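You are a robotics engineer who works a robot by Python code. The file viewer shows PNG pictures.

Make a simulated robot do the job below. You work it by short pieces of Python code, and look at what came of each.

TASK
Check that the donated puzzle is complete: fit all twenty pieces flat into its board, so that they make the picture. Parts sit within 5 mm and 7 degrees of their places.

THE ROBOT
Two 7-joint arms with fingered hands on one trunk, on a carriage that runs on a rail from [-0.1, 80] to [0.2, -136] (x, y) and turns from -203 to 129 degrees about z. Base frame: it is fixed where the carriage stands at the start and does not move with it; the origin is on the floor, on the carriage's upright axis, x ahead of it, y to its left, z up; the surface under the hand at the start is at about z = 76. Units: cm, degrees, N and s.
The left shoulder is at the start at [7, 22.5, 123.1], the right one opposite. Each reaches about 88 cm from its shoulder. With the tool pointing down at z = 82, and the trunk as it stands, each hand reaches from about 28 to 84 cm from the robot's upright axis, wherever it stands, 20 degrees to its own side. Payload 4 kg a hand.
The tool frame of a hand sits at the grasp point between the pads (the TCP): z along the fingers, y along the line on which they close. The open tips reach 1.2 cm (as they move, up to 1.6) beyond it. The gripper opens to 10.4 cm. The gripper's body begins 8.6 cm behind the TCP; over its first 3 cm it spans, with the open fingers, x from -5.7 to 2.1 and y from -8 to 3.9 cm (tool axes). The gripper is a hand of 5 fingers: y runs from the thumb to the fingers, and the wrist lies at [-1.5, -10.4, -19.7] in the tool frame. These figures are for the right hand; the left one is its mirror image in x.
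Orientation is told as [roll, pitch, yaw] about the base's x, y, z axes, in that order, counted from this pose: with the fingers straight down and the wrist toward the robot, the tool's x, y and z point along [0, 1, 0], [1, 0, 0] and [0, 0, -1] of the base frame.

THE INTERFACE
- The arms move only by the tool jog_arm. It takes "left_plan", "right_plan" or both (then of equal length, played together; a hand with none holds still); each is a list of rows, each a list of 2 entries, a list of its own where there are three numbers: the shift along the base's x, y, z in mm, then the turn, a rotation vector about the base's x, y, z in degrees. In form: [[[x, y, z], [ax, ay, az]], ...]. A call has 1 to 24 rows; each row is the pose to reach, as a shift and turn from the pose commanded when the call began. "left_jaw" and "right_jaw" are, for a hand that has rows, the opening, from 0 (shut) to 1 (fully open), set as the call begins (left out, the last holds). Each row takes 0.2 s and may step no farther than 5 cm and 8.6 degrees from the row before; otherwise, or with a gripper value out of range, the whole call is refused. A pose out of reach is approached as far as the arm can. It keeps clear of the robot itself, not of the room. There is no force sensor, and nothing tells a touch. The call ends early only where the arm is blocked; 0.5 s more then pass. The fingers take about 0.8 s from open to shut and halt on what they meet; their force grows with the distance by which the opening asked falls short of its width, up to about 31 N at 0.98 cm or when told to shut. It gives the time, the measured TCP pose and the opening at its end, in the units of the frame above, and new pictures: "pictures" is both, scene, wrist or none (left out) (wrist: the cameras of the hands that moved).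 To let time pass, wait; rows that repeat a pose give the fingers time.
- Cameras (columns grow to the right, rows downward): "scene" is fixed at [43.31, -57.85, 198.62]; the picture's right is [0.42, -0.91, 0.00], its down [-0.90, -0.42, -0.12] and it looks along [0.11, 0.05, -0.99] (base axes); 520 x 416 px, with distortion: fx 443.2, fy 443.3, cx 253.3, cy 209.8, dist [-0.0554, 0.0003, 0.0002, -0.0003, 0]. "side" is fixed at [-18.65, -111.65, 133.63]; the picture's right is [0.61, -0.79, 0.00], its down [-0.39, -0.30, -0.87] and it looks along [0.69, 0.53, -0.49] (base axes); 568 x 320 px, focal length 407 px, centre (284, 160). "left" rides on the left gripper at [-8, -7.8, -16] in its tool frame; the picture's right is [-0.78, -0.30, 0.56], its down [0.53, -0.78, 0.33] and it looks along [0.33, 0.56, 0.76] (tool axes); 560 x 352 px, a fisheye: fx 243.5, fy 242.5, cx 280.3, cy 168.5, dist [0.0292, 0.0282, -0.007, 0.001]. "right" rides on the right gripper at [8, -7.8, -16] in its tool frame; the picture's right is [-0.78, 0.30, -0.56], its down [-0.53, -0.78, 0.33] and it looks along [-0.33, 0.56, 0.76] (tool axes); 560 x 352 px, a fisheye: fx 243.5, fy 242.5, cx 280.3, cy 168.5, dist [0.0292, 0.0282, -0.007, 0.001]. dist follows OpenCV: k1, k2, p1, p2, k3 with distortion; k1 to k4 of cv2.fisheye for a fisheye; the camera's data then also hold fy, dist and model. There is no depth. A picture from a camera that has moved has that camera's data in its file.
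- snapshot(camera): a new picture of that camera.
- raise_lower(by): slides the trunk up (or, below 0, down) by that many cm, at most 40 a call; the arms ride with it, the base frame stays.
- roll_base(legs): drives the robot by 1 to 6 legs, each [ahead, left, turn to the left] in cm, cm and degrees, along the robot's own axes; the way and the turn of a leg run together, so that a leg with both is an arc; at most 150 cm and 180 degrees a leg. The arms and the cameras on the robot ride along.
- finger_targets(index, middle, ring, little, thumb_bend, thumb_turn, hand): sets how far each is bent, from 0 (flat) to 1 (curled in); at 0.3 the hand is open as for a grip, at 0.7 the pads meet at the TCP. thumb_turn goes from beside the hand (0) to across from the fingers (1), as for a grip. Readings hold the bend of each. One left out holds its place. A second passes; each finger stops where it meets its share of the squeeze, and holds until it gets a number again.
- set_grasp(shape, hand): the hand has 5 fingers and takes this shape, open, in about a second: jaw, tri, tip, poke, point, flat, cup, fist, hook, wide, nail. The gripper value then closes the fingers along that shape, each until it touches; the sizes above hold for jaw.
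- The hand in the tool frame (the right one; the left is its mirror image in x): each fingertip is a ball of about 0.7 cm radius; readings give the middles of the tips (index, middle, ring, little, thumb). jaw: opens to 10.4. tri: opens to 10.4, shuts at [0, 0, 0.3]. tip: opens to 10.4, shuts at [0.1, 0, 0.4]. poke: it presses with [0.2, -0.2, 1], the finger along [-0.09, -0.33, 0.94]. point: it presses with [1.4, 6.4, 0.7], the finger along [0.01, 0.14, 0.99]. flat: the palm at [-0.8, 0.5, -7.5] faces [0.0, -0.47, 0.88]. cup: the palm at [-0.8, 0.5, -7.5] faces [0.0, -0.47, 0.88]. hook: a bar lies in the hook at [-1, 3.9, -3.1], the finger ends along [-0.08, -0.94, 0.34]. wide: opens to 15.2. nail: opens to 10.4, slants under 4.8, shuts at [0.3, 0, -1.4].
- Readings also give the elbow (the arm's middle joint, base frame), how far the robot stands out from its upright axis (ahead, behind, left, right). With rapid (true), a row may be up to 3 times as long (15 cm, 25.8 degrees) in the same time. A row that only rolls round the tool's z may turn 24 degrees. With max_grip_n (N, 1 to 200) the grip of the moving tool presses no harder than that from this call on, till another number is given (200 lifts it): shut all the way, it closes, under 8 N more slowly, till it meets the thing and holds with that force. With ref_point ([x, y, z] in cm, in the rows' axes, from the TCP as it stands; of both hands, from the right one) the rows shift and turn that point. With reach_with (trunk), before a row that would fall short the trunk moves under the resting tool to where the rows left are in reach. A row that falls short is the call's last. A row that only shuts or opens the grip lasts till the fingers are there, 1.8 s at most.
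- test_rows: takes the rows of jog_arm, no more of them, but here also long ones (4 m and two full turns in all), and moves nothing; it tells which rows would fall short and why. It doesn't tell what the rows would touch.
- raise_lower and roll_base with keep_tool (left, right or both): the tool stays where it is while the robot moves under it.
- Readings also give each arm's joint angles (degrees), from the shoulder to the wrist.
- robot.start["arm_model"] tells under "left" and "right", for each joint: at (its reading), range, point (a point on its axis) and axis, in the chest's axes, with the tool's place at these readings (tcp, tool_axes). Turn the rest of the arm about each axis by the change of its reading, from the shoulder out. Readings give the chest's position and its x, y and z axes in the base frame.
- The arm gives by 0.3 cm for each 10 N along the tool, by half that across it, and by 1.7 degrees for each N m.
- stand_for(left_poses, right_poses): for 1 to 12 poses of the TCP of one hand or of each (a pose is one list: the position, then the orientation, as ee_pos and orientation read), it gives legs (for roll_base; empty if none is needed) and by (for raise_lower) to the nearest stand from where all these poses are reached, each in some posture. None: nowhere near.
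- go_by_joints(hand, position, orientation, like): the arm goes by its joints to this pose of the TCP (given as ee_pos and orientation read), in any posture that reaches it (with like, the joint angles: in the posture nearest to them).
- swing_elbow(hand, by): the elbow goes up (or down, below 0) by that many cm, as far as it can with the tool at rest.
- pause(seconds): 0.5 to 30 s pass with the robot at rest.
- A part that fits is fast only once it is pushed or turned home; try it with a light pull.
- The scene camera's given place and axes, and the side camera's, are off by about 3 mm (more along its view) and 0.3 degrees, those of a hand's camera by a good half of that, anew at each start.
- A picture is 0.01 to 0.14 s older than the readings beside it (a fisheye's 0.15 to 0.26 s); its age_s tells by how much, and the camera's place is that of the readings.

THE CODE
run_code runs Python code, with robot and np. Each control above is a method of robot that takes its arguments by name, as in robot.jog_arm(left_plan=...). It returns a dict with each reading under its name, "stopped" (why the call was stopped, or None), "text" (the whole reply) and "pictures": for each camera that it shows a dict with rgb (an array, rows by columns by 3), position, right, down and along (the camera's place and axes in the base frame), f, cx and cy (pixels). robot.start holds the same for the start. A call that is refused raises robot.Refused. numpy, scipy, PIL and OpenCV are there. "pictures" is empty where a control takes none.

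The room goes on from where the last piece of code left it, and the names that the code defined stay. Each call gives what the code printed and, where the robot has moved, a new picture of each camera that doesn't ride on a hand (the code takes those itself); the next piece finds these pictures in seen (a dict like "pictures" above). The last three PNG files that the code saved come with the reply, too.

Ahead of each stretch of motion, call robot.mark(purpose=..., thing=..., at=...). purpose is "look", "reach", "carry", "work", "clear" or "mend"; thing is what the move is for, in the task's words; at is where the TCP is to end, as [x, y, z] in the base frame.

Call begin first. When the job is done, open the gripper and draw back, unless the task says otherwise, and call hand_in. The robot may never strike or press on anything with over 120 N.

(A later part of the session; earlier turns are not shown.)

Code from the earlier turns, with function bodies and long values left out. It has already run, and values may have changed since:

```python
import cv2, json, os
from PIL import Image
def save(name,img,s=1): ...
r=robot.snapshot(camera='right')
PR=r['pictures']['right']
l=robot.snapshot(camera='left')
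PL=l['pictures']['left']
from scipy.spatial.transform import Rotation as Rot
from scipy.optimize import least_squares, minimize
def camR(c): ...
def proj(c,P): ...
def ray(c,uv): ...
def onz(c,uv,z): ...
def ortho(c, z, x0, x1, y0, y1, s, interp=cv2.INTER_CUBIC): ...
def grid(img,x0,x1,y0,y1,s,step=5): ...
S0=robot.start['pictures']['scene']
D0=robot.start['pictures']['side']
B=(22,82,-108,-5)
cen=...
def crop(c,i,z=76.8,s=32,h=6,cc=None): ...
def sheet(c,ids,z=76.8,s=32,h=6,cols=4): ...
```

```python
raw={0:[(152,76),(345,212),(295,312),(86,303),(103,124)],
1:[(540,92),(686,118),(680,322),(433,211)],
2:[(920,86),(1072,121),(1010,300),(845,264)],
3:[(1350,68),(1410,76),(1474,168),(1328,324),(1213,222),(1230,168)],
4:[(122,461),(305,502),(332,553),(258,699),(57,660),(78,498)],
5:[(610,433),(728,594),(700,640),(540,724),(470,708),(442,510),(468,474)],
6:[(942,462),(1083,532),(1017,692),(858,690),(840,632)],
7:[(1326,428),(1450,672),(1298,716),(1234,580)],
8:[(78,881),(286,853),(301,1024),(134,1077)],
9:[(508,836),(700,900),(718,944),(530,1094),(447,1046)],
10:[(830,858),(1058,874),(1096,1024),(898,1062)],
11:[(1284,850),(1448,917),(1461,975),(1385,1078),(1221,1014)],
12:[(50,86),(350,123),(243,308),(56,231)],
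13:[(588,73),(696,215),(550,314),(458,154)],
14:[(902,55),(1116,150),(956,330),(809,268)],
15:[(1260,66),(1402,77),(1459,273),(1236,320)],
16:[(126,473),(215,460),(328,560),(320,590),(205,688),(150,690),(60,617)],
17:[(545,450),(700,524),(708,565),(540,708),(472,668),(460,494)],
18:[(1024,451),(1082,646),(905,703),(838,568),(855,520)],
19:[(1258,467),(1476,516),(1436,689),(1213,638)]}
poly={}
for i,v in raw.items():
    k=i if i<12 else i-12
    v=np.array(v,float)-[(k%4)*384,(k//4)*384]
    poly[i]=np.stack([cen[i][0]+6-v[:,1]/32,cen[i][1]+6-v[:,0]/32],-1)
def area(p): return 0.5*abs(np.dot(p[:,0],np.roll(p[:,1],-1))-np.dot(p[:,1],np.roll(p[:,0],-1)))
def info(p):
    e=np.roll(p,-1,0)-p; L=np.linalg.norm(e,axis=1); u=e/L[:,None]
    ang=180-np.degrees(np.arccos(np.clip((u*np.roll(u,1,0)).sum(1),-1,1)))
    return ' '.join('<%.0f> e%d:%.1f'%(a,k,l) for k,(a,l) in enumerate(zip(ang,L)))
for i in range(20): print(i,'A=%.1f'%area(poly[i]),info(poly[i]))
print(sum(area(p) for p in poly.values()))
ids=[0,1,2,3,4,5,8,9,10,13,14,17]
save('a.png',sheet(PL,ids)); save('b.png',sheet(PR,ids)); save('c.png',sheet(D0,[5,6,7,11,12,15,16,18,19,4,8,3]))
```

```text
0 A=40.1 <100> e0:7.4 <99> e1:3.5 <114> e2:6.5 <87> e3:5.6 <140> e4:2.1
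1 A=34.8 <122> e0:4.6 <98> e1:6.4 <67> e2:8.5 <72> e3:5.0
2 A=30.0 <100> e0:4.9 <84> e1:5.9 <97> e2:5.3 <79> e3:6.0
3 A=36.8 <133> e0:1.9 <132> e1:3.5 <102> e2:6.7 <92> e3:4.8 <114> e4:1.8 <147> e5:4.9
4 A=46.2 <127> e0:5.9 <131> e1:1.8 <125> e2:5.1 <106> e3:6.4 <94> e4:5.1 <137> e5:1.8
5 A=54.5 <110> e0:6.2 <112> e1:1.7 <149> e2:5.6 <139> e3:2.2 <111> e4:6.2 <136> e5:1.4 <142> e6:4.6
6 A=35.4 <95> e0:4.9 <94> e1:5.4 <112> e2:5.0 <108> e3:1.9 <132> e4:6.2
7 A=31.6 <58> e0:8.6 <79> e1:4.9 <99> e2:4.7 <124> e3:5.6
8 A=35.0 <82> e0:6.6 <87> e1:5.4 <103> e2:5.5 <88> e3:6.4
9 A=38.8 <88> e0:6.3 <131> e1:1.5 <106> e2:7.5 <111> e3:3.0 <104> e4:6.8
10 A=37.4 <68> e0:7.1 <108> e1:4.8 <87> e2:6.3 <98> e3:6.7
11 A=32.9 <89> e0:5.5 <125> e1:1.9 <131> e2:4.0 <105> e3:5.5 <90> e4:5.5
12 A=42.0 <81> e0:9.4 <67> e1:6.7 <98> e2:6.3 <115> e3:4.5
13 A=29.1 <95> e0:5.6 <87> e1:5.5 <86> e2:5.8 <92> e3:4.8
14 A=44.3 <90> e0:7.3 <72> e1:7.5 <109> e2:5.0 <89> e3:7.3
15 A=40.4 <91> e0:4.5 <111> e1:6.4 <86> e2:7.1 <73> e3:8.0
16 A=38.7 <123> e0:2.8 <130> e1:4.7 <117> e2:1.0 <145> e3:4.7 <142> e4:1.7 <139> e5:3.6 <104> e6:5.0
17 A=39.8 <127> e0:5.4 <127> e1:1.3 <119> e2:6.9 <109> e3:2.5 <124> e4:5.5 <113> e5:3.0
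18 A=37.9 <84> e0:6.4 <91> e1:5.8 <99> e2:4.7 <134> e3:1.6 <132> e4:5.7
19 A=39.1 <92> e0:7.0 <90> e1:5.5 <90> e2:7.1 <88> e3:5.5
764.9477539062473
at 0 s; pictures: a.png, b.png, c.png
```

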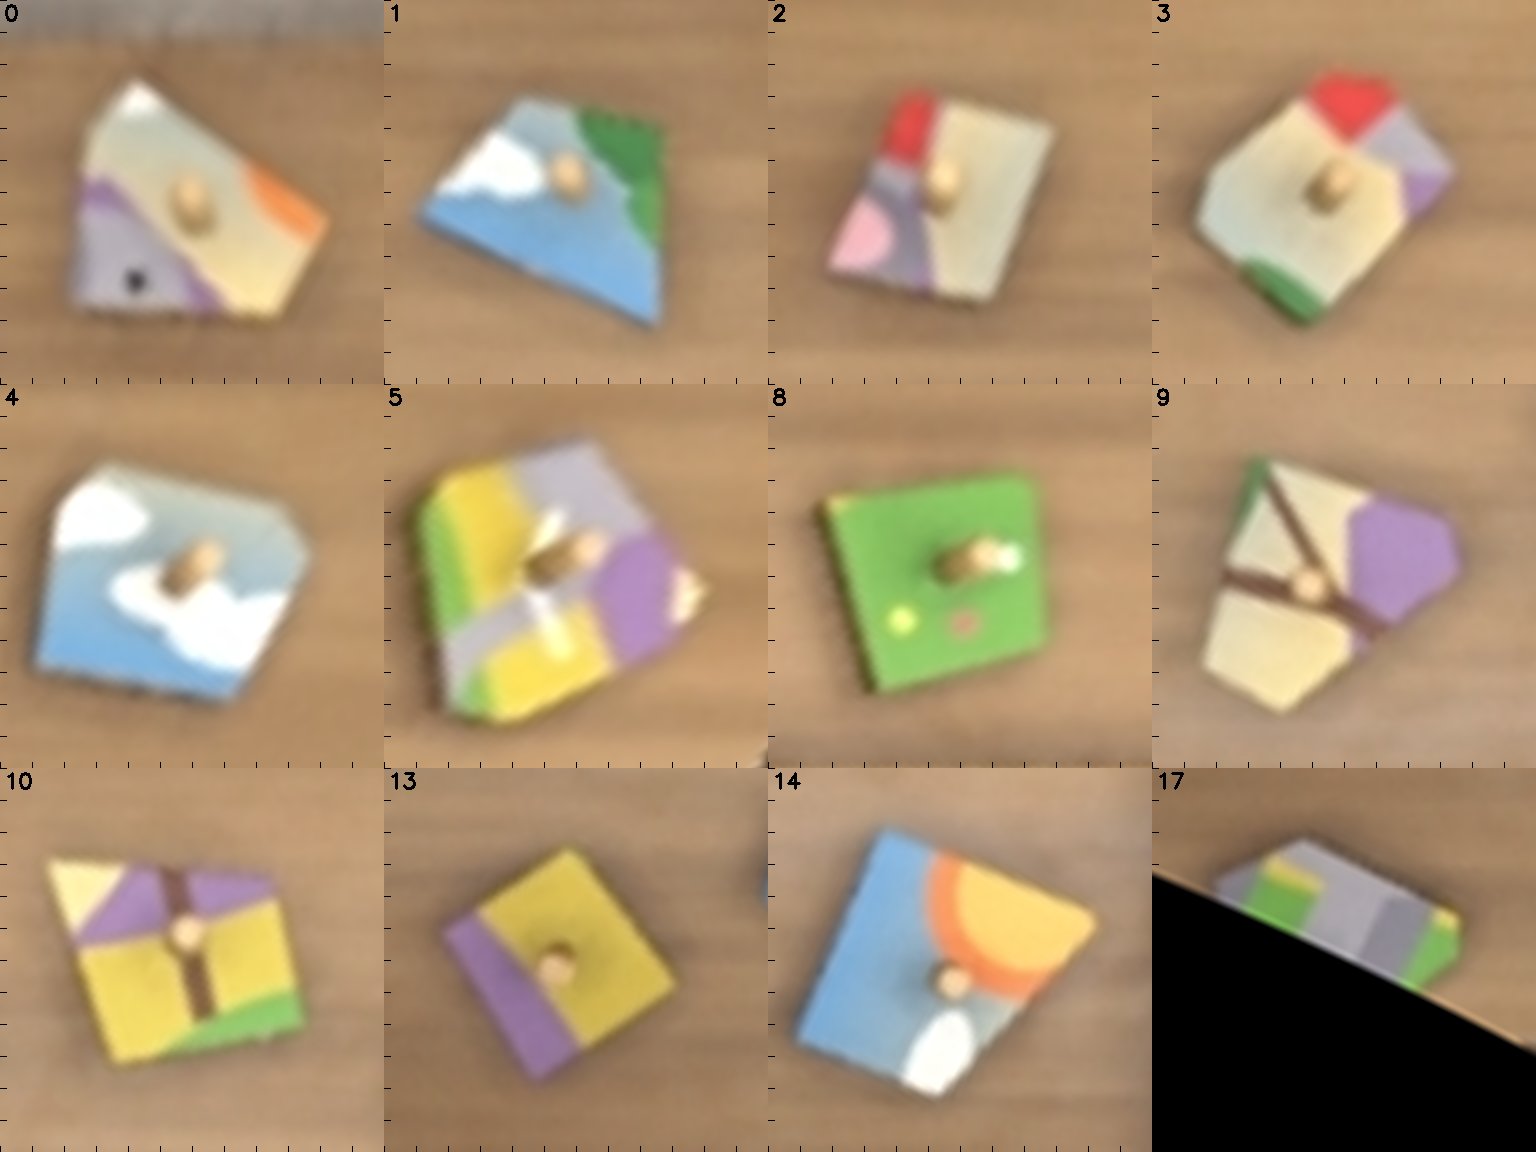

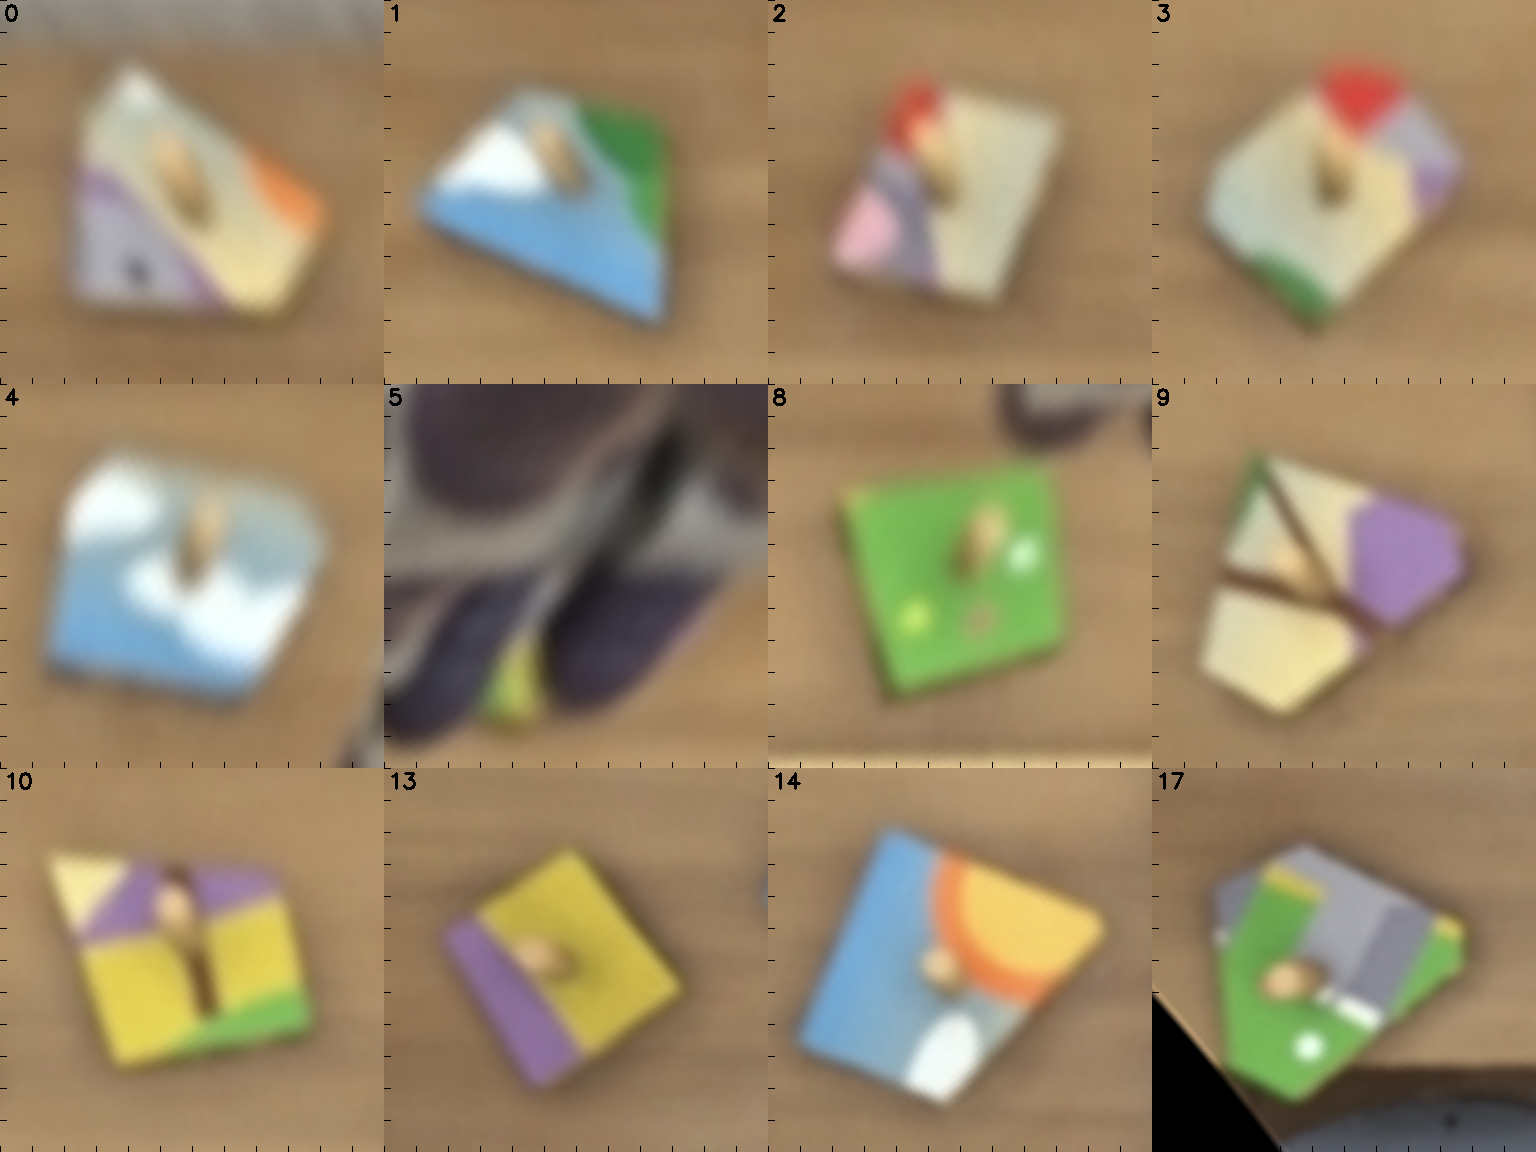

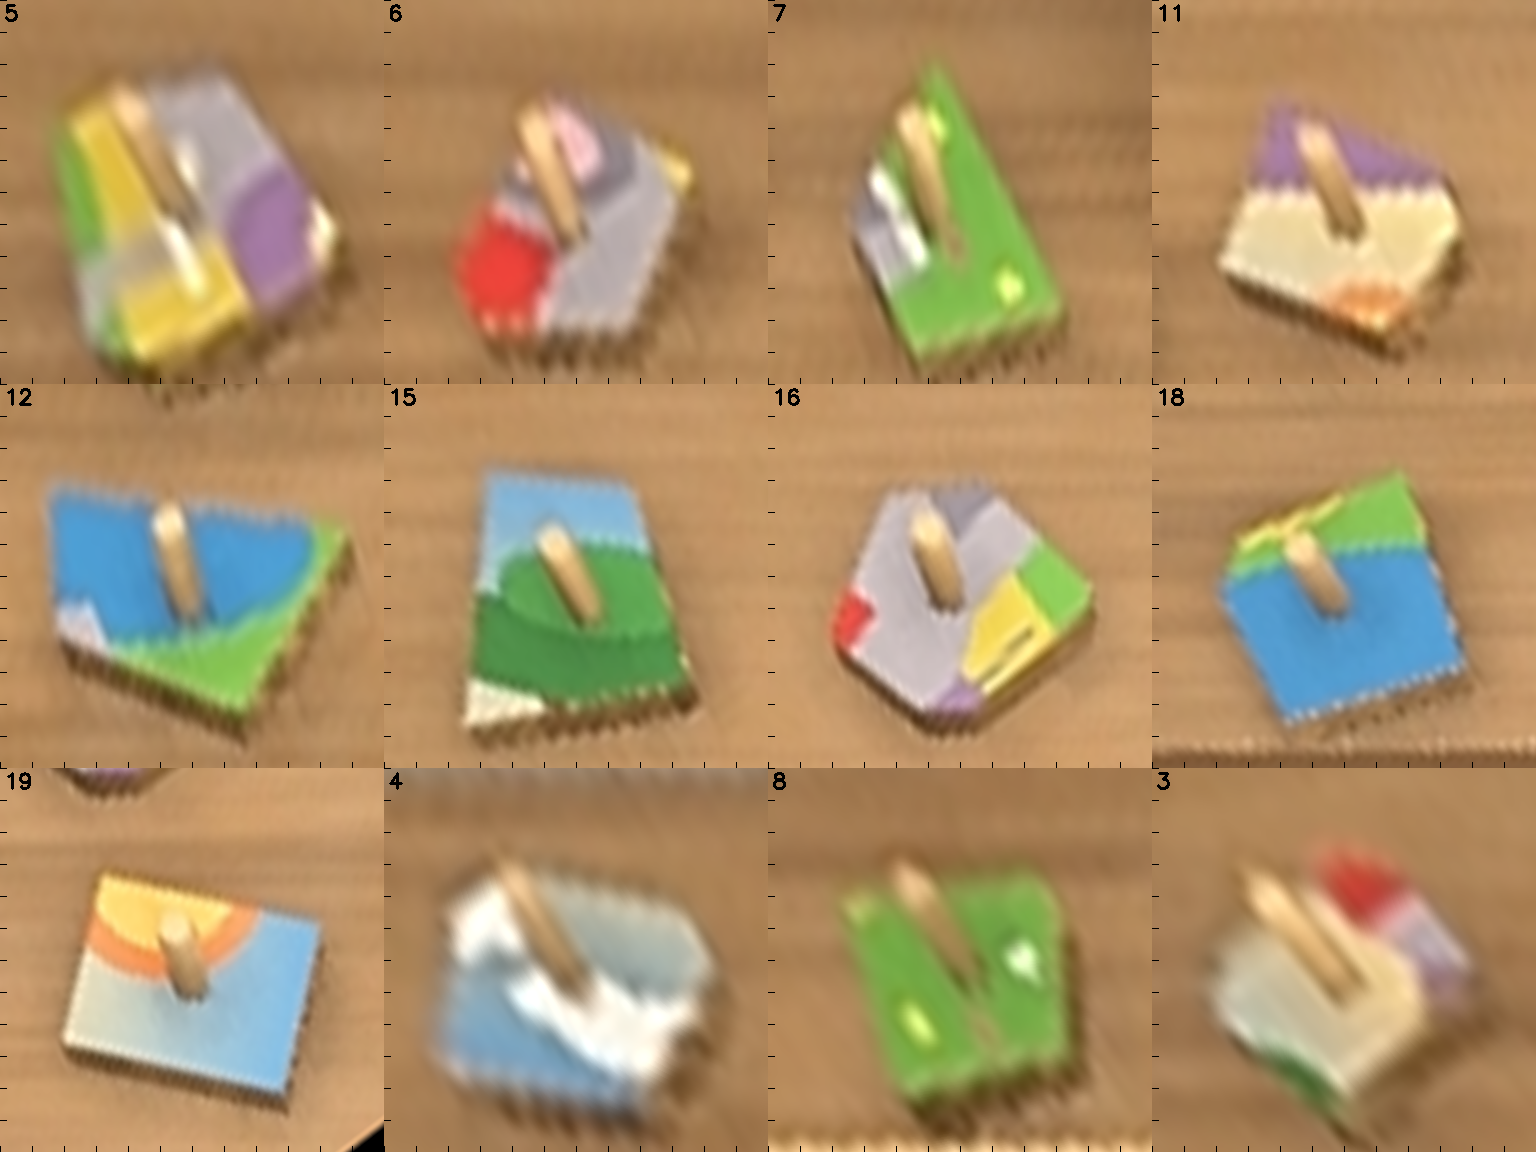

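```python
# (piece,edge) pairs
pairs=[((15,1),(1,1)),((1,3),(4,2)),((4,4),(14,2)),((14,0),(19,0)),
((9,4),(15,2)),((9,2),(10,0)),((9,1),(16,4)),((9,0),(3,2)),((3,3),(1,0)),((3,4),(4,1)),((3,5),(2,0)),((3,0),(6,3)),((3,1),(16,5)),
((2,1),(4,0)),((2,2),(0,3)),((2,3),(6,4)),((0,4),(4,5)),((0,0),(14,1)),((0,1),(11,2)),((0,2),(5,0)),((11,3),(19,3)),((11,0),(13,2)),((11,1),(5,1)),
((10,1),(16,3)),((10,2),(8,0)),((7,1),(8,1)),((7,2),(16,1)),((7,3),(17,4)),((17,2),(12,1)),((17,1),(5,5)),((17,0),(6,1)),((17,5),(16,0)),
((12,2),(5,4)),((12,3),(18,2)),((18,3),(5,3)),((18,4),(13,0)),((13,1),(5,2)),((6,0),(5,6)),((6,2),(16,6))]
border={'T':[(15,0),(1,2),(4,3),(14,3),(19,1)],'R':[(19,2),(11,4),(13,3),(18,0)],'B':[(18,1),(12,0),(17,3),(7,0),(8,2)],'L':[(8,3),(10,3),(9,3),(15,3)]}
def R2(a): return np.array([[np.cos(a),-np.sin(a)],[np.sin(a),np.cos(a)]])
def centroid(p):
    q=np.roll(p,-1,0); cr=p[:,0]*q[:,1]-q[:,0]*p[:,1]; return ((p+q)*cr[:,None]).sum(0)/(3*cr.sum())
c0={i:centroid(poly[i]) for i in poly}
def edge(P,i,k): p=P[i]; return p[k],p[(k+1)%len(p)]
# init by propagation ; board frame: x up (sky), y left
T={}
a,b=edge(poly,15,0); th=np.arctan2(-1,0)-np.arctan2(*(b-a)[::-1]); T[15]=(th,np.array([12,16])-R2(th)@(a-c0[15]))
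def placed(T): return {i:(poly[i]-c0[i])@R2(T[i][0]).T+T[i][1] for i in T}
while len(T)<20:
    P=placed(T); best=None
    for u,v in pairs+[(v,u) for u,v in pairs]:
        if u[0] in T and v[0] not in T:
            a,b=edge(P,*u); L=np.linalg.norm(b-a)
            if best is None or L>best[0]: best=(L,u,v)
    _,u,v=best; a,b=edge(P,*u); c,d=edge(poly,*v)
    th=np.arctan2(*(a-b)[::-1])-np.arctan2(*(d-c)[::-1]); T[v[0]]=(th,(a+b)/2-R2(th)@((c+d)/2-c0[v[0]]))
def res(x):
    T={i:(x[3*i],x[3*i+1:3*i+3]) for i in range(20)}; P=placed(T); r=[]
    for u,v in pairs:
        a,b=edge(P,*u); c,d=edge(P,*v); r+=list(a-d)+list(b-c)
    for s,(ax,val) in {'T':(0,12),'B':(0,-12),'L':(1,16),'R':(1,-16)}.items():
        for u in border[s]:
            a,b=edge(P,*u); r+=[a[ax]-val,b[ax]-val]
    return np.array(r)
x=least_squares(res,np.concatenate([[T[i][0],*T[i][1]] for i in range(20)]),loss='soft_l1',f_scale=0.2).x
print(np.sqrt((res(x)**2).mean()))
T={i:((x[3*i]+np.pi)%(2*np.pi)-np.pi,x[3*i+1:3*i+3]) for i in range(20)}; P=placed(T)
s=40; u,v=np.meshgrid(np.arange(34*s),np.arange(26*s)); G=np.stack([13-v/s,17-u/s],-1); out=np.zeros(G.shape[:2]+(3,),np.uint8)
for i in range(20):
    m=np.zeros(G.shape[:2],np.uint8); cv2.fillPoly(m,[np.round(np.stack([(17-P[i][:,1])*s,(13-P[i][:,0])*s],-1)).astype(np.int32)],1)
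    W=(G-T[i][1])@R2(T[i][0])+c0[i]; mm=proj(S0,np.dstack([W,np.full(W.shape[:2],76.8)])).astype(np.float32)
    im=cv2.remap(S0['rgb'],mm[...,0],mm[...,1],cv2.INTER_CUBIC); out[m>0]=im[m>0]
for i in range(20):
    cv2.putText(out,str(i),(int((17-T[i][1][1])*s)+20,int((13-T[i][1][0])*s)),0,0.8,(0,0,0),2); print(i,c0[i].round(1),'->',T[i][1].round(1),'turn %.0f'%np.degrees(T[i][0]))
save('a.png',out)
```

```text
0.1185301688066538
0 [ 82.3 -12.7] -> [ 3.4 -5.9] turn 14
1 [ 70.9 -12.8] -> [9.6 7.4] turn -156
2 [ 76.9 -24.3] -> [3.  0.3] turn 107
3 [ 73.5 -37.4] -> [3.3 6.1] turn -125
4 [ 80.2 -50.4] -> [8.8 0.4] turn -169
5 [ 76.9 -66.1] -> [-3.2 -6.9] turn 65
6 [ 76.5 -81.8] -> [-2.   0.6] turn -67
7 [ 74.1 -93. ] -> [-9.8  6.6] turn -118
8 [ 68.1 -53.9] -> [-9.  13.1] turn -16
9 [ 58.5 -13.2] -> [ 2.2 11.8] turn -60
10 [ 62.5 -24.6] -> [-3.1 12.9] turn -18
11 [ 62.3 -77.5] -> [  2.1 -12.9] turn -160
12 [ 63.5 -93.1] -> [-9.5 -5.6] turn -173
13 [ 45.6 -14.5] -> [ -3.1 -13.1] turn -122
14 [ 49.9 -25.4] -> [ 8.9 -7.1] turn -66
15 [ 46.6 -80.8] -> [ 8.2 13.3] turn 5
16 [ 46.7 -93.1] -> [-3.9  6.5] turn -137
17 [ 33.8 -15.1] -> [-8.   0.6] turn 26
18 [ 34.5 -80.2] -> [ -8.9 -12.9] turn -17
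19 [ 36.5 -95.5] -> [  8.4 -13.2] turn 103
at 0 s; pictures: a.png
```

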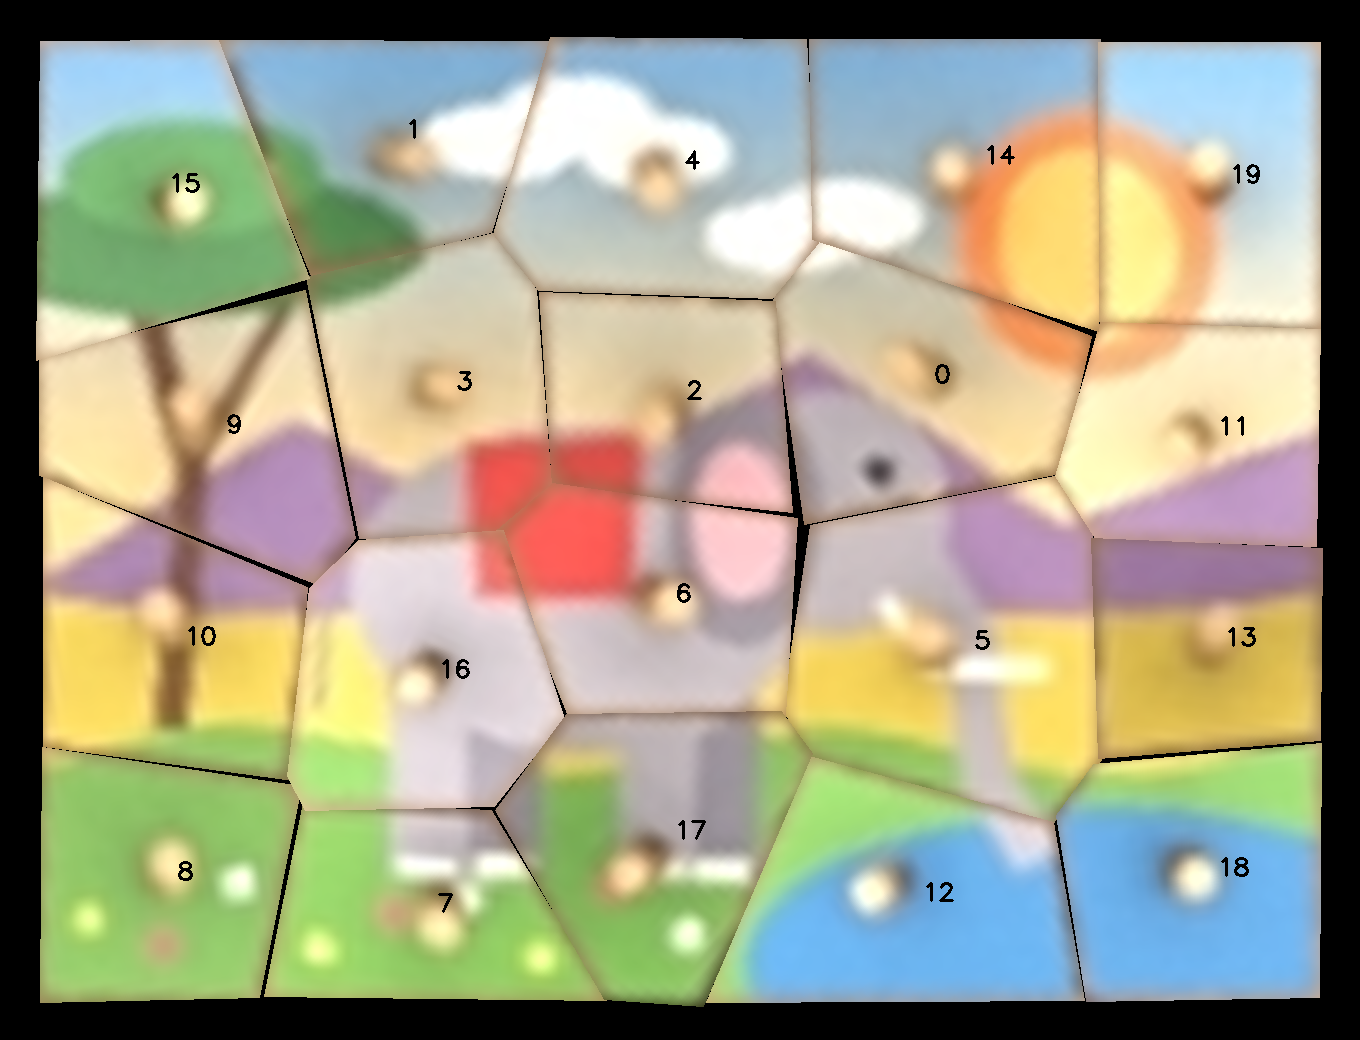

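```python
def zoom(c,P,h=30,s=10,interp=cv2.INTER_NEAREST):
    u,v=np.round(proj(c,np.array(P,float))).astype(int)
    im=np.pad(c['rgb'],((h,h),(h,h),(0,0)))[v:v+2*h,u:u+2*h]
    return cv2.resize(im,None,fx=s,fy=s,interpolation=interp)
a=np.hstack([zoom(PL,[50,-25.4,76.8],25),zoom(PR,[50,-25.4,76.8],25),zoom(S0,[50,-25.4,76.8],25)])
b=np.hstack([zoom(D0,[34.5,-80.2,76.8],25),zoom(D0,[36,-68,77],25),zoom(D0,[36.5,-95.5,76.8],25)])
save('a.png',np.vstack([a,b]))
s2=robot.snapshot(camera='scene')['pictures']['scene']
d=s2['rgb'].astype(float)-S0['rgb']; print(d.std(),d.mean())
save('b.png',D0['rgb'][120:320,150:480],4.5)
```

```text
1.131370182740569 0.005145155325443787
at 0 s; pictures: a.png, b.png
```

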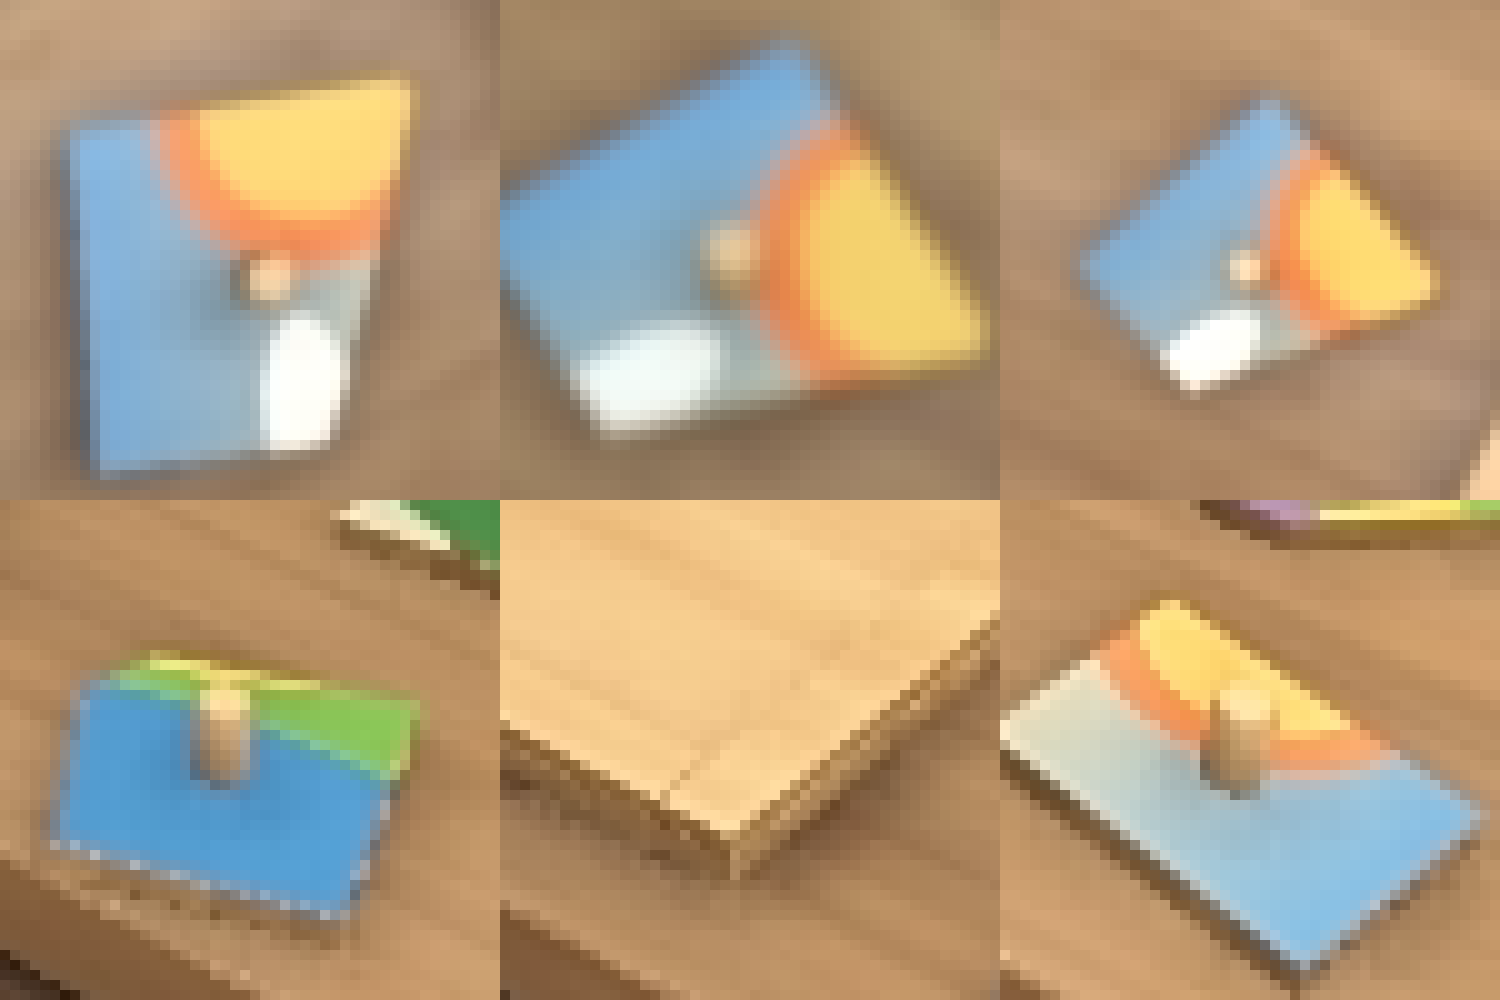

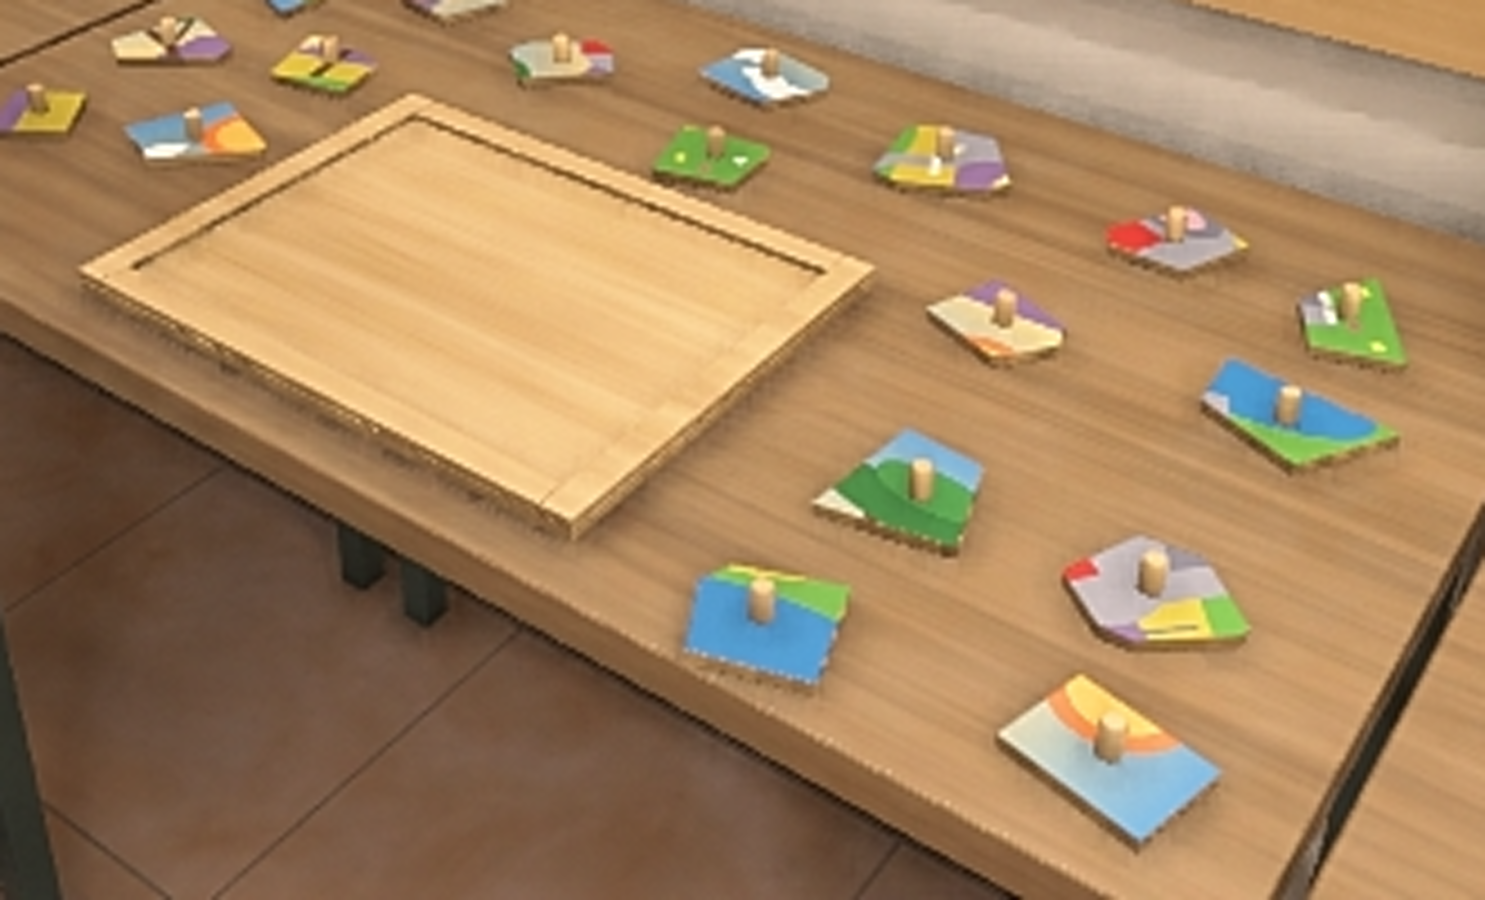

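```python
from scipy import ndimage as ndi
import time
# ---- Voronoi test on the assembled polygons
def vres(x):
    S=x.reshape(20,2); r=[]
    for u,v in pairs:
        a,b=edge(P,*u); c,d=edge(P,*v); n=S[v[0]]-S[u[0]]; n/=np.linalg.norm(n); m=(S[v[0]]+S[u[0]])/2
        r+=[((a+d)/2-m)@n,((b+c)/2-m)@n]
    return np.array(r)
sol=least_squares(vres,np.array([T[i][1] for i in range(20)]).ravel()); print('voronoi rms',np.sqrt((sol.fun**2).mean()),abs(sol.fun).max())
seeds0=sol.x.reshape(20,2); print(seeds0.round(2))
def cells(S,H,W,g,gb):
    out={}
    for i in range(20):
        hp=[('T',np.array([1.,0]),H/2-gb),('B',np.array([-1.,0]),H/2-gb),('L',np.array([0,1.]),W/2-gb),('R',np.array([0,-1.]),W/2-gb)]
        for j in range(20):
            if j!=i:
                n=S[j]-S[i]; n=n/np.linalg.norm(n); hp.append((j,n,n@(S[i]+S[j])/2-g))
        pts=[(np.array(p,float),None) for p in [(50,50),(50,-50),(-50,-50),(-50,50)]]
        for lab,n,d in hp:
            new=[]
            for k in range(len(pts)):
                p,l=pts[k]; q=pts[(k+1)%len(pts)][0]; dp=p@n-d; dq=q@n-d
                if dp<=0:
                    new.append((p,l))
                    if dq>0: new.append((p+(q-p)*dp/(dp-dq),lab))
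                elif dq<=0: new.append((p+(q-p)*dp/(dp-dq),l))
            pts=new
        out[i]=(np.array([p for p,l in pts]),[l for p,l in pts])
    return out
C=cells(seeds0,24,32,0.05,0.05)
for i in range(20): print(i,[(l,round(float(np.linalg.norm(C[i][0][(k+1)%len(C[i][1])]-C[i][0][k])),1)) for k,l in enumerate(C[i][1])])
```

```text
voronoi rms 0.037540605327019964 0.11366860851862401
[[  4.04  -5.54]
 [ 10.23   8.05]
 [  3.35   0.49]
 [  2.97   6.24]
 [  7.85   0.29]
 [ -3.02  -6.92]
 [ -2.13   1.23]
 [-10.58   6.03]
 [ -9.02  13.99]
 [  1.98  11.1 ]
 [ -2.98  13.09]
 [  1.61 -14.09]
 [-10.27  -4.96]
 [ -2.8  -13.89]
 [  8.15  -6.97]
 [  8.33  12.9 ]
 [ -3.8    5.87]
 [ -7.65   1.11]
 [ -8.59 -14.38]
 [  8.17 -14.09]]
0 [(2, 5.4), (4, 1.9), (14, 7.3), (11, 3.6), (5, 6.3), (6, 0.2)]
1 [('T', 8.1), (4, 4.9), (3, 4.6), (15, 6.2)]
2 [(3, 4.7), (4, 5.8), (0, 5.3), (6, 6.1)]
3 [(1, 4.6), (4, 1.8), (2, 4.8), (6, 1.8), (16, 3.5), (9, 6.5), (15, 0.2)]
4 [(1, 5.0), ('T', 6.4), (14, 4.8), (0, 1.9), (2, 5.8), (3, 1.8)]
5 [(6, 4.7), (0, 6.3), (11, 1.8), (13, 5.5), (18, 1.9), (12, 6.3), (17, 1.2)]
6 [(3, 1.7), (2, 6.2), (0, 0.2), (5, 4.7), (17, 5.4), (16, 4.8)]
7 [('B', 8.4), (8, 4.9), (16, 4.7), (17, 5.4)]
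8 [('B', 5.5), ('L', 6.3), (10, 6.1), (16, 0.6), (7, 4.9)]
9 [('L', 2.9), (15, 6.8), (3, 6.5), (16, 1.6), (10, 7.2)]
10 [('L', 6.6), (9, 7.1), (16, 4.9), (8, 6.1)]
11 [(0, 3.7), (14, 0.3), (19, 5.4), ('R', 5.5), (13, 5.6), (5, 1.8)]
12 [('B', 9.4), (17, 6.5), (5, 6.2), (18, 4.4)]
13 [(5, 5.5), (11, 5.6), ('R', 4.8), (18, 5.4)]
14 [('T', 7.2), (19, 7.0), (11, 0.2), (0, 7.3), (4, 4.8)]
15 [('L', 7.9), ('T', 4.4), (1, 6.3), (3, 0.2), (9, 6.8)]
16 [(3, 3.5), (6, 4.8), (17, 2.9), (7, 4.7), (8, 0.6), (10, 4.9), (9, 1.6)]
17 [('B', 2.4), (7, 5.5), (16, 2.9), (6, 5.4), (5, 1.2), (12, 6.6)]
18 [('B', 5.8), (12, 4.4), (5, 1.9), (13, 5.4), ('R', 6.4)]
19 [('T', 5.4), ('R', 7.0), (11, 5.4), (14, 7.0)]
at 0 s; pictures: none, as the robot has not moved
```

```python
lib=r'''
import numpy as np, cv2
from scipy import ndimage as ndi
from scipy.sparse import lil_matrix
def samp(img,uv):
    uv=np.asarray(uv,np.float32); sh=uv.shape[:-1]; q=uv.reshape(-1,2)
    out=np.stack([ndi.map_coordinates(img[...,k],[q[:,1],q[:,0]],order=3,prefilter=False,mode='nearest') for k in range(3)],-1)
    return out.reshape(sh+(3,))
def spl(c):
    if 'spl' not in c: c['spl']=np.stack([ndi.spline_filter(c['rgb'][...,k].astype(np.float32),3,output=np.float32) for k in range(3)],-1)
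    return c['spl']
def find_edge(c,A,B,inw,rng=2.0,hw=2.0,margin=2.0,chroma=True,step=1.0,sl=0.3):
    """A,B 3D ends; inw 3D inward dir. returns per-sample: uv, offset(px, outward), inner colour, outer colour, contrast, s"""
    a,b=proj(c,np.array([A,B])); L=np.linalg.norm(b-a)
    if L<2*margin+2 or L>700: return None
    n=max(3,int((L-2*margin)/step)); s=np.linspace(margin/L,1-margin/L,n)
    X=A+(B-A)*s[:,None]; p=proj(c,X); tg=proj(c,X+(B-A)*1e-3)-p; tg/=np.linalg.norm(tg,axis=1)[:,None]
    nr=np.stack([tg[:,1],-tg[:,0]],-1); di=proj(c,X+inw*0.01)-p; nr*=-np.sign((nr*di).sum(1))[:,None]
    Hh,Ww=c['rgb'].shape[:2]; ok=(p[:,0]>5)&(p[:,0]<Ww-6)&(p[:,1]>5)&(p[:,1]<Hh-6)
    if ok.sum()<3: return None
    s,p,tg,nr,X=s[ok],p[ok],tg[ok],nr[ok],X[ok]
    dt=0.25; m=int(round(hw/dt)); t=np.arange(-rng-hw,rng+hw+1e-6,dt)
    I=sum(w*samp(spl(c),p[:,None]+nr[:,None]*t[None,:,None]+tg[:,None]*o) for o,w in((-1,.25),(0,.5),(1,.25)))
    def met(out):
        w=out/(np.linalg.norm(out,axis=-1,keepdims=True)+1e-6); return w
    G=ndi.gaussian_filter1d(I,2.0,axis=1,order=1)[:,m:-m]
    Ii=I[:,:-2*m]; Io=I[:,2*m:]
    w=met(Io); k=(1-sl) if chroma else 0.0
    Gm=G-k*(G*w).sum(-1,keepdims=True)*w
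    sc=np.linalg.norm(Gm,axis=-1)*np.exp(-0.5*(t[m:-m]/(rng*1.0))**2)
    j=sc.argmax(1); ar=np.arange(len(s)); off=t[m:-m][j]; good=(j>0)&(j<sc.shape[1]-1)
    for it in range(2):
        j=np.clip(np.round((off-t[m])/dt).astype(int),0,sc.shape[1]-1)
        ci=Ii[ar,j]; co=Io[ar,j]; w=met(co); d=ci-co; dl=(d*w).sum(-1,keepdims=True)*w
        dd=(d-dl)+dl*((1-k)**2); con=np.sqrt(np.maximum((d*dd).sum(-1),1e-9))
        idx=j[:,None]+np.arange(2*m+1)[None]; al=((I[ar[:,None],idx]-co[:,None])*dd[:,None]).sum(-1)/con[:,None]**2
        # half level crossing nearest to centre
        e=al-0.5; cr=(e[:,:-1]>0)&(e[:,1:]<=0); dist=np.where(cr,np.abs(np.arange(2*m)+0.5-m)[None],99); jj=dist.argmin(1)
        fr=e[ar,jj]/(e[ar,jj]-e[ar,jj+1]+1e-9); off=t[j]+(jj+fr)*dt; good&=dist.min(1)<m*0.6
    good&=np.abs(off)<=rng
    return dict(s=s,X=X,p=p,nr=nr,off=off,uv=p+nr*off[:,None],ci=ci,co=co,con=con,good=good,L=L)
def fit_line(e,wt,tol=0.35):
    """robust line in (s,off); returns two observations (uv,sigma)"""
    g=wt>0
    if g.sum()<3: return []
    s=e['s']; o=e['off']; idx=np.where(g)[0]; best=None
    span=(s[-1]-s[0])*e['L']
    sub=idx[np.unique(np.linspace(0,len(idx)-1,min(len(idx),14)).astype(int))]
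    for a in sub:
        for b in sub:
            if b<a: continue
            sl=0 if b==a else (o[b]-o[a])/(s[b]-s[a])
            if abs(sl)/e['L']>0.15: continue
            r=o-(o[a]+sl*(s-s[a])); scv=(wt*np.exp(-0.5*(r/tol)**2)).sum()
            if best is None or scv>best[0]: best=(scv,r)
    r=best[1]
    for it in range(4):
        w=wt*np.exp(-0.5*(r/tol)**2); 
        if w.sum()<1e-6: return []
        sm=(w*s).sum()/w.sum(); om=(w*o).sum()/w.sum(); vs=(w*(s-sm)**2).sum()/w.sum()
        sl=(w*(s-sm)*(o-om)).sum()/(w.sum()*vs+1e-9); r=o-om-sl*(s-sm)
    N=w.sum()
    if N<1.5: return []
    sig=np.sqrt(0.08**2+0.35**2/(N/2)); out=[]
    for sg in(-1,1):
        q=sm+sg*np.sqrt(vs); p=np.array([np.interp(q,s,e['p'][:,k]) for k in(0,1)]); nr=np.array([np.interp(q,s,e['nr'][:,k]) for k in(0,1)])
        out.append((p+nr*(om+sl*(q-sm)),sig,nr))
    return out
'''
exec(lib)
class M: pass
# parameter store
par={}; pri={}
def setp(k,v,sig=None,mean=None):
    par[k]=np.atleast_1d(np.array(v,float))
    if sig is not None: pri[k]=(np.atleast_1d(np.array(v if mean is None else mean,float)).copy(),np.ones(len(par[k]))*sig)
for i in range(20): setp(('seed',i),seeds0[i],1.0)
setp('HW',[23.9,31.9],1.0); setp('g',[0.05],0.2); setp('zt',[76.7],0.6)
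for n in('scene','side'): setp(('cam',n),np.zeros(6),np.array([.3,.3,.45,.005,.005,.005])); setp(('bias',n),[0],0.3)
for n in('left','right'): setp(('cam',n),np.zeros(6),np.array([.17,.17,.25,.003,.003,.003])); setp(('bias',n),[0],0.3)
ctr={i:centroid(C[i][0]) for i in range(20)}   # fixed local origin of each piece in puzzle frame
for i in range(20):
    th=-T[i][0]; setp(('pose',i,0),[*(c0[i]+R2(th)@(ctr[i]-T[i][1])),th],np.array([5,5,1]))
setp('board',[47.8,-51.8,0],np.array([2,2,.1])); setp('zr',[77.2],1.0); setp('bin',[24.2,32.2],1.0); setp('bout',[28.2,36.2],1.0)
views=[]
def addview(c,name,tag=''):
    v=dict(c=c,name=name,id=len(views),obs=[],tag=tag); views.append(v)
    if name in('left','right'): setp(('view',v['id']),np.zeros(6),np.array([.05,.05,.05,.0015,.0015,.0015]))
    return v
def vcam(v,par=par):
    c=v['c']; d=par[('cam',v['name'])].copy()
    if ('view',v['id']) in par: d=d+par[('view',v['id'])]
    R=camR(c); R2_=Rot.from_rotvec(d[3:]).as_matrix()@R
    o=dict(c); o['position']=c['position']+d[:3]@R; o['right'],o['down'],o['along']=R2_; return o
def getcells(par=par):
    return cells(np.array([par[('seed',i)] for i in range(20)]),par['HW'][0],par['HW'][1],par['g'][0],0)
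def pline(i,lab,par=par):
    H,W=par['HW']
    if isinstance(lab,str):
        n,d={'T':((1,0),H/2),'B':((-1,0),H/2),'L':((0,1),W/2),'R':((0,-1),W/2)}[lab]; n=np.array(n,float)
    else:
        a=par[('seed',i)]; b=par[('seed',lab)]; n=(b-a)/np.linalg.norm(b-a); d=n@(a+b)/2-par['g'][0]
    return n,d-n@ctr[i]
zkey={}
def pz(key,par=par): return par[zkey.get(key,'zt')][0]
def wpoly(key,C,par=par):
    i=key[1]; x,y,th=par[key]; p=(C[i][0]-ctr[i])@R2(th).T+[x,y]
    return np.c_[p,np.full(len(p),pz(key,par))]
HWpx={'scene':1.75,'side':1.25,'left':2.0,'right':2.5}
for n,c in(('scene',S0),('side',D0),('left',PL),('right',PR)): spl(c); addview(c,n,'start')
def drawview(v,keys,s=3,obs=True,roi=None):
    c=vcam(v); C=getcells(); im=cv2.resize(c['rgb'],None,fx=s,fy=s,interpolation=cv2.INTER_CUBIC)
    def pl(Pw,col):
        q=np.concatenate([Pw[k]+(Pw[(k+1)%len(Pw)]-Pw[k])*np.linspace(0,1,12)[:,None] for k in range(len(Pw))])
        if ((q-c['position'])@c['along']).min()<0: return
        cv2.polylines(im,[np.round(((proj(c,q)+0.5)*s-0.5)*16).astype(np.int32)],True,col,1,cv2.LINE_AA,4)
    for k in keys: pl(wpoly(k,C) if not isinstance(k,np.ndarray) else k,(255,0,255))
    for k in('bin','bout'): pl(brect(k),(0,0,255))
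    if obs:
        for o in v['obs']: cv2.circle(im,tuple(np.round(((o['uv']+0.5)*s-0.5)*16).astype(int)),32,(0,0,0),-1,cv2.LINE_AA,4)
    if roi is not None: im=im[roi[2]*s:roi[3]*s,roi[0]*s:roi[1]*s]
    return im
def brect(k,par=par):
    H,W=par[k]; x,y,th=par['board']; p=np.array([[H/2,W/2],[H/2,-W/2],[-H/2,-W/2],[-H/2,W/2]])@R2(th).T+[x,y]
    return np.c_[p,np.full(4,par['zr'][0])]
cur={i:('pose',i,0) for i in range(20)}
save('a.png',drawview(views[2],cur.values())); save('b.png',drawview(views[3],cur.values())); save('c.png',drawview(views[1],cur.values()))
```

```text
at 0 s; pictures: a.png, b.png, c.png
```

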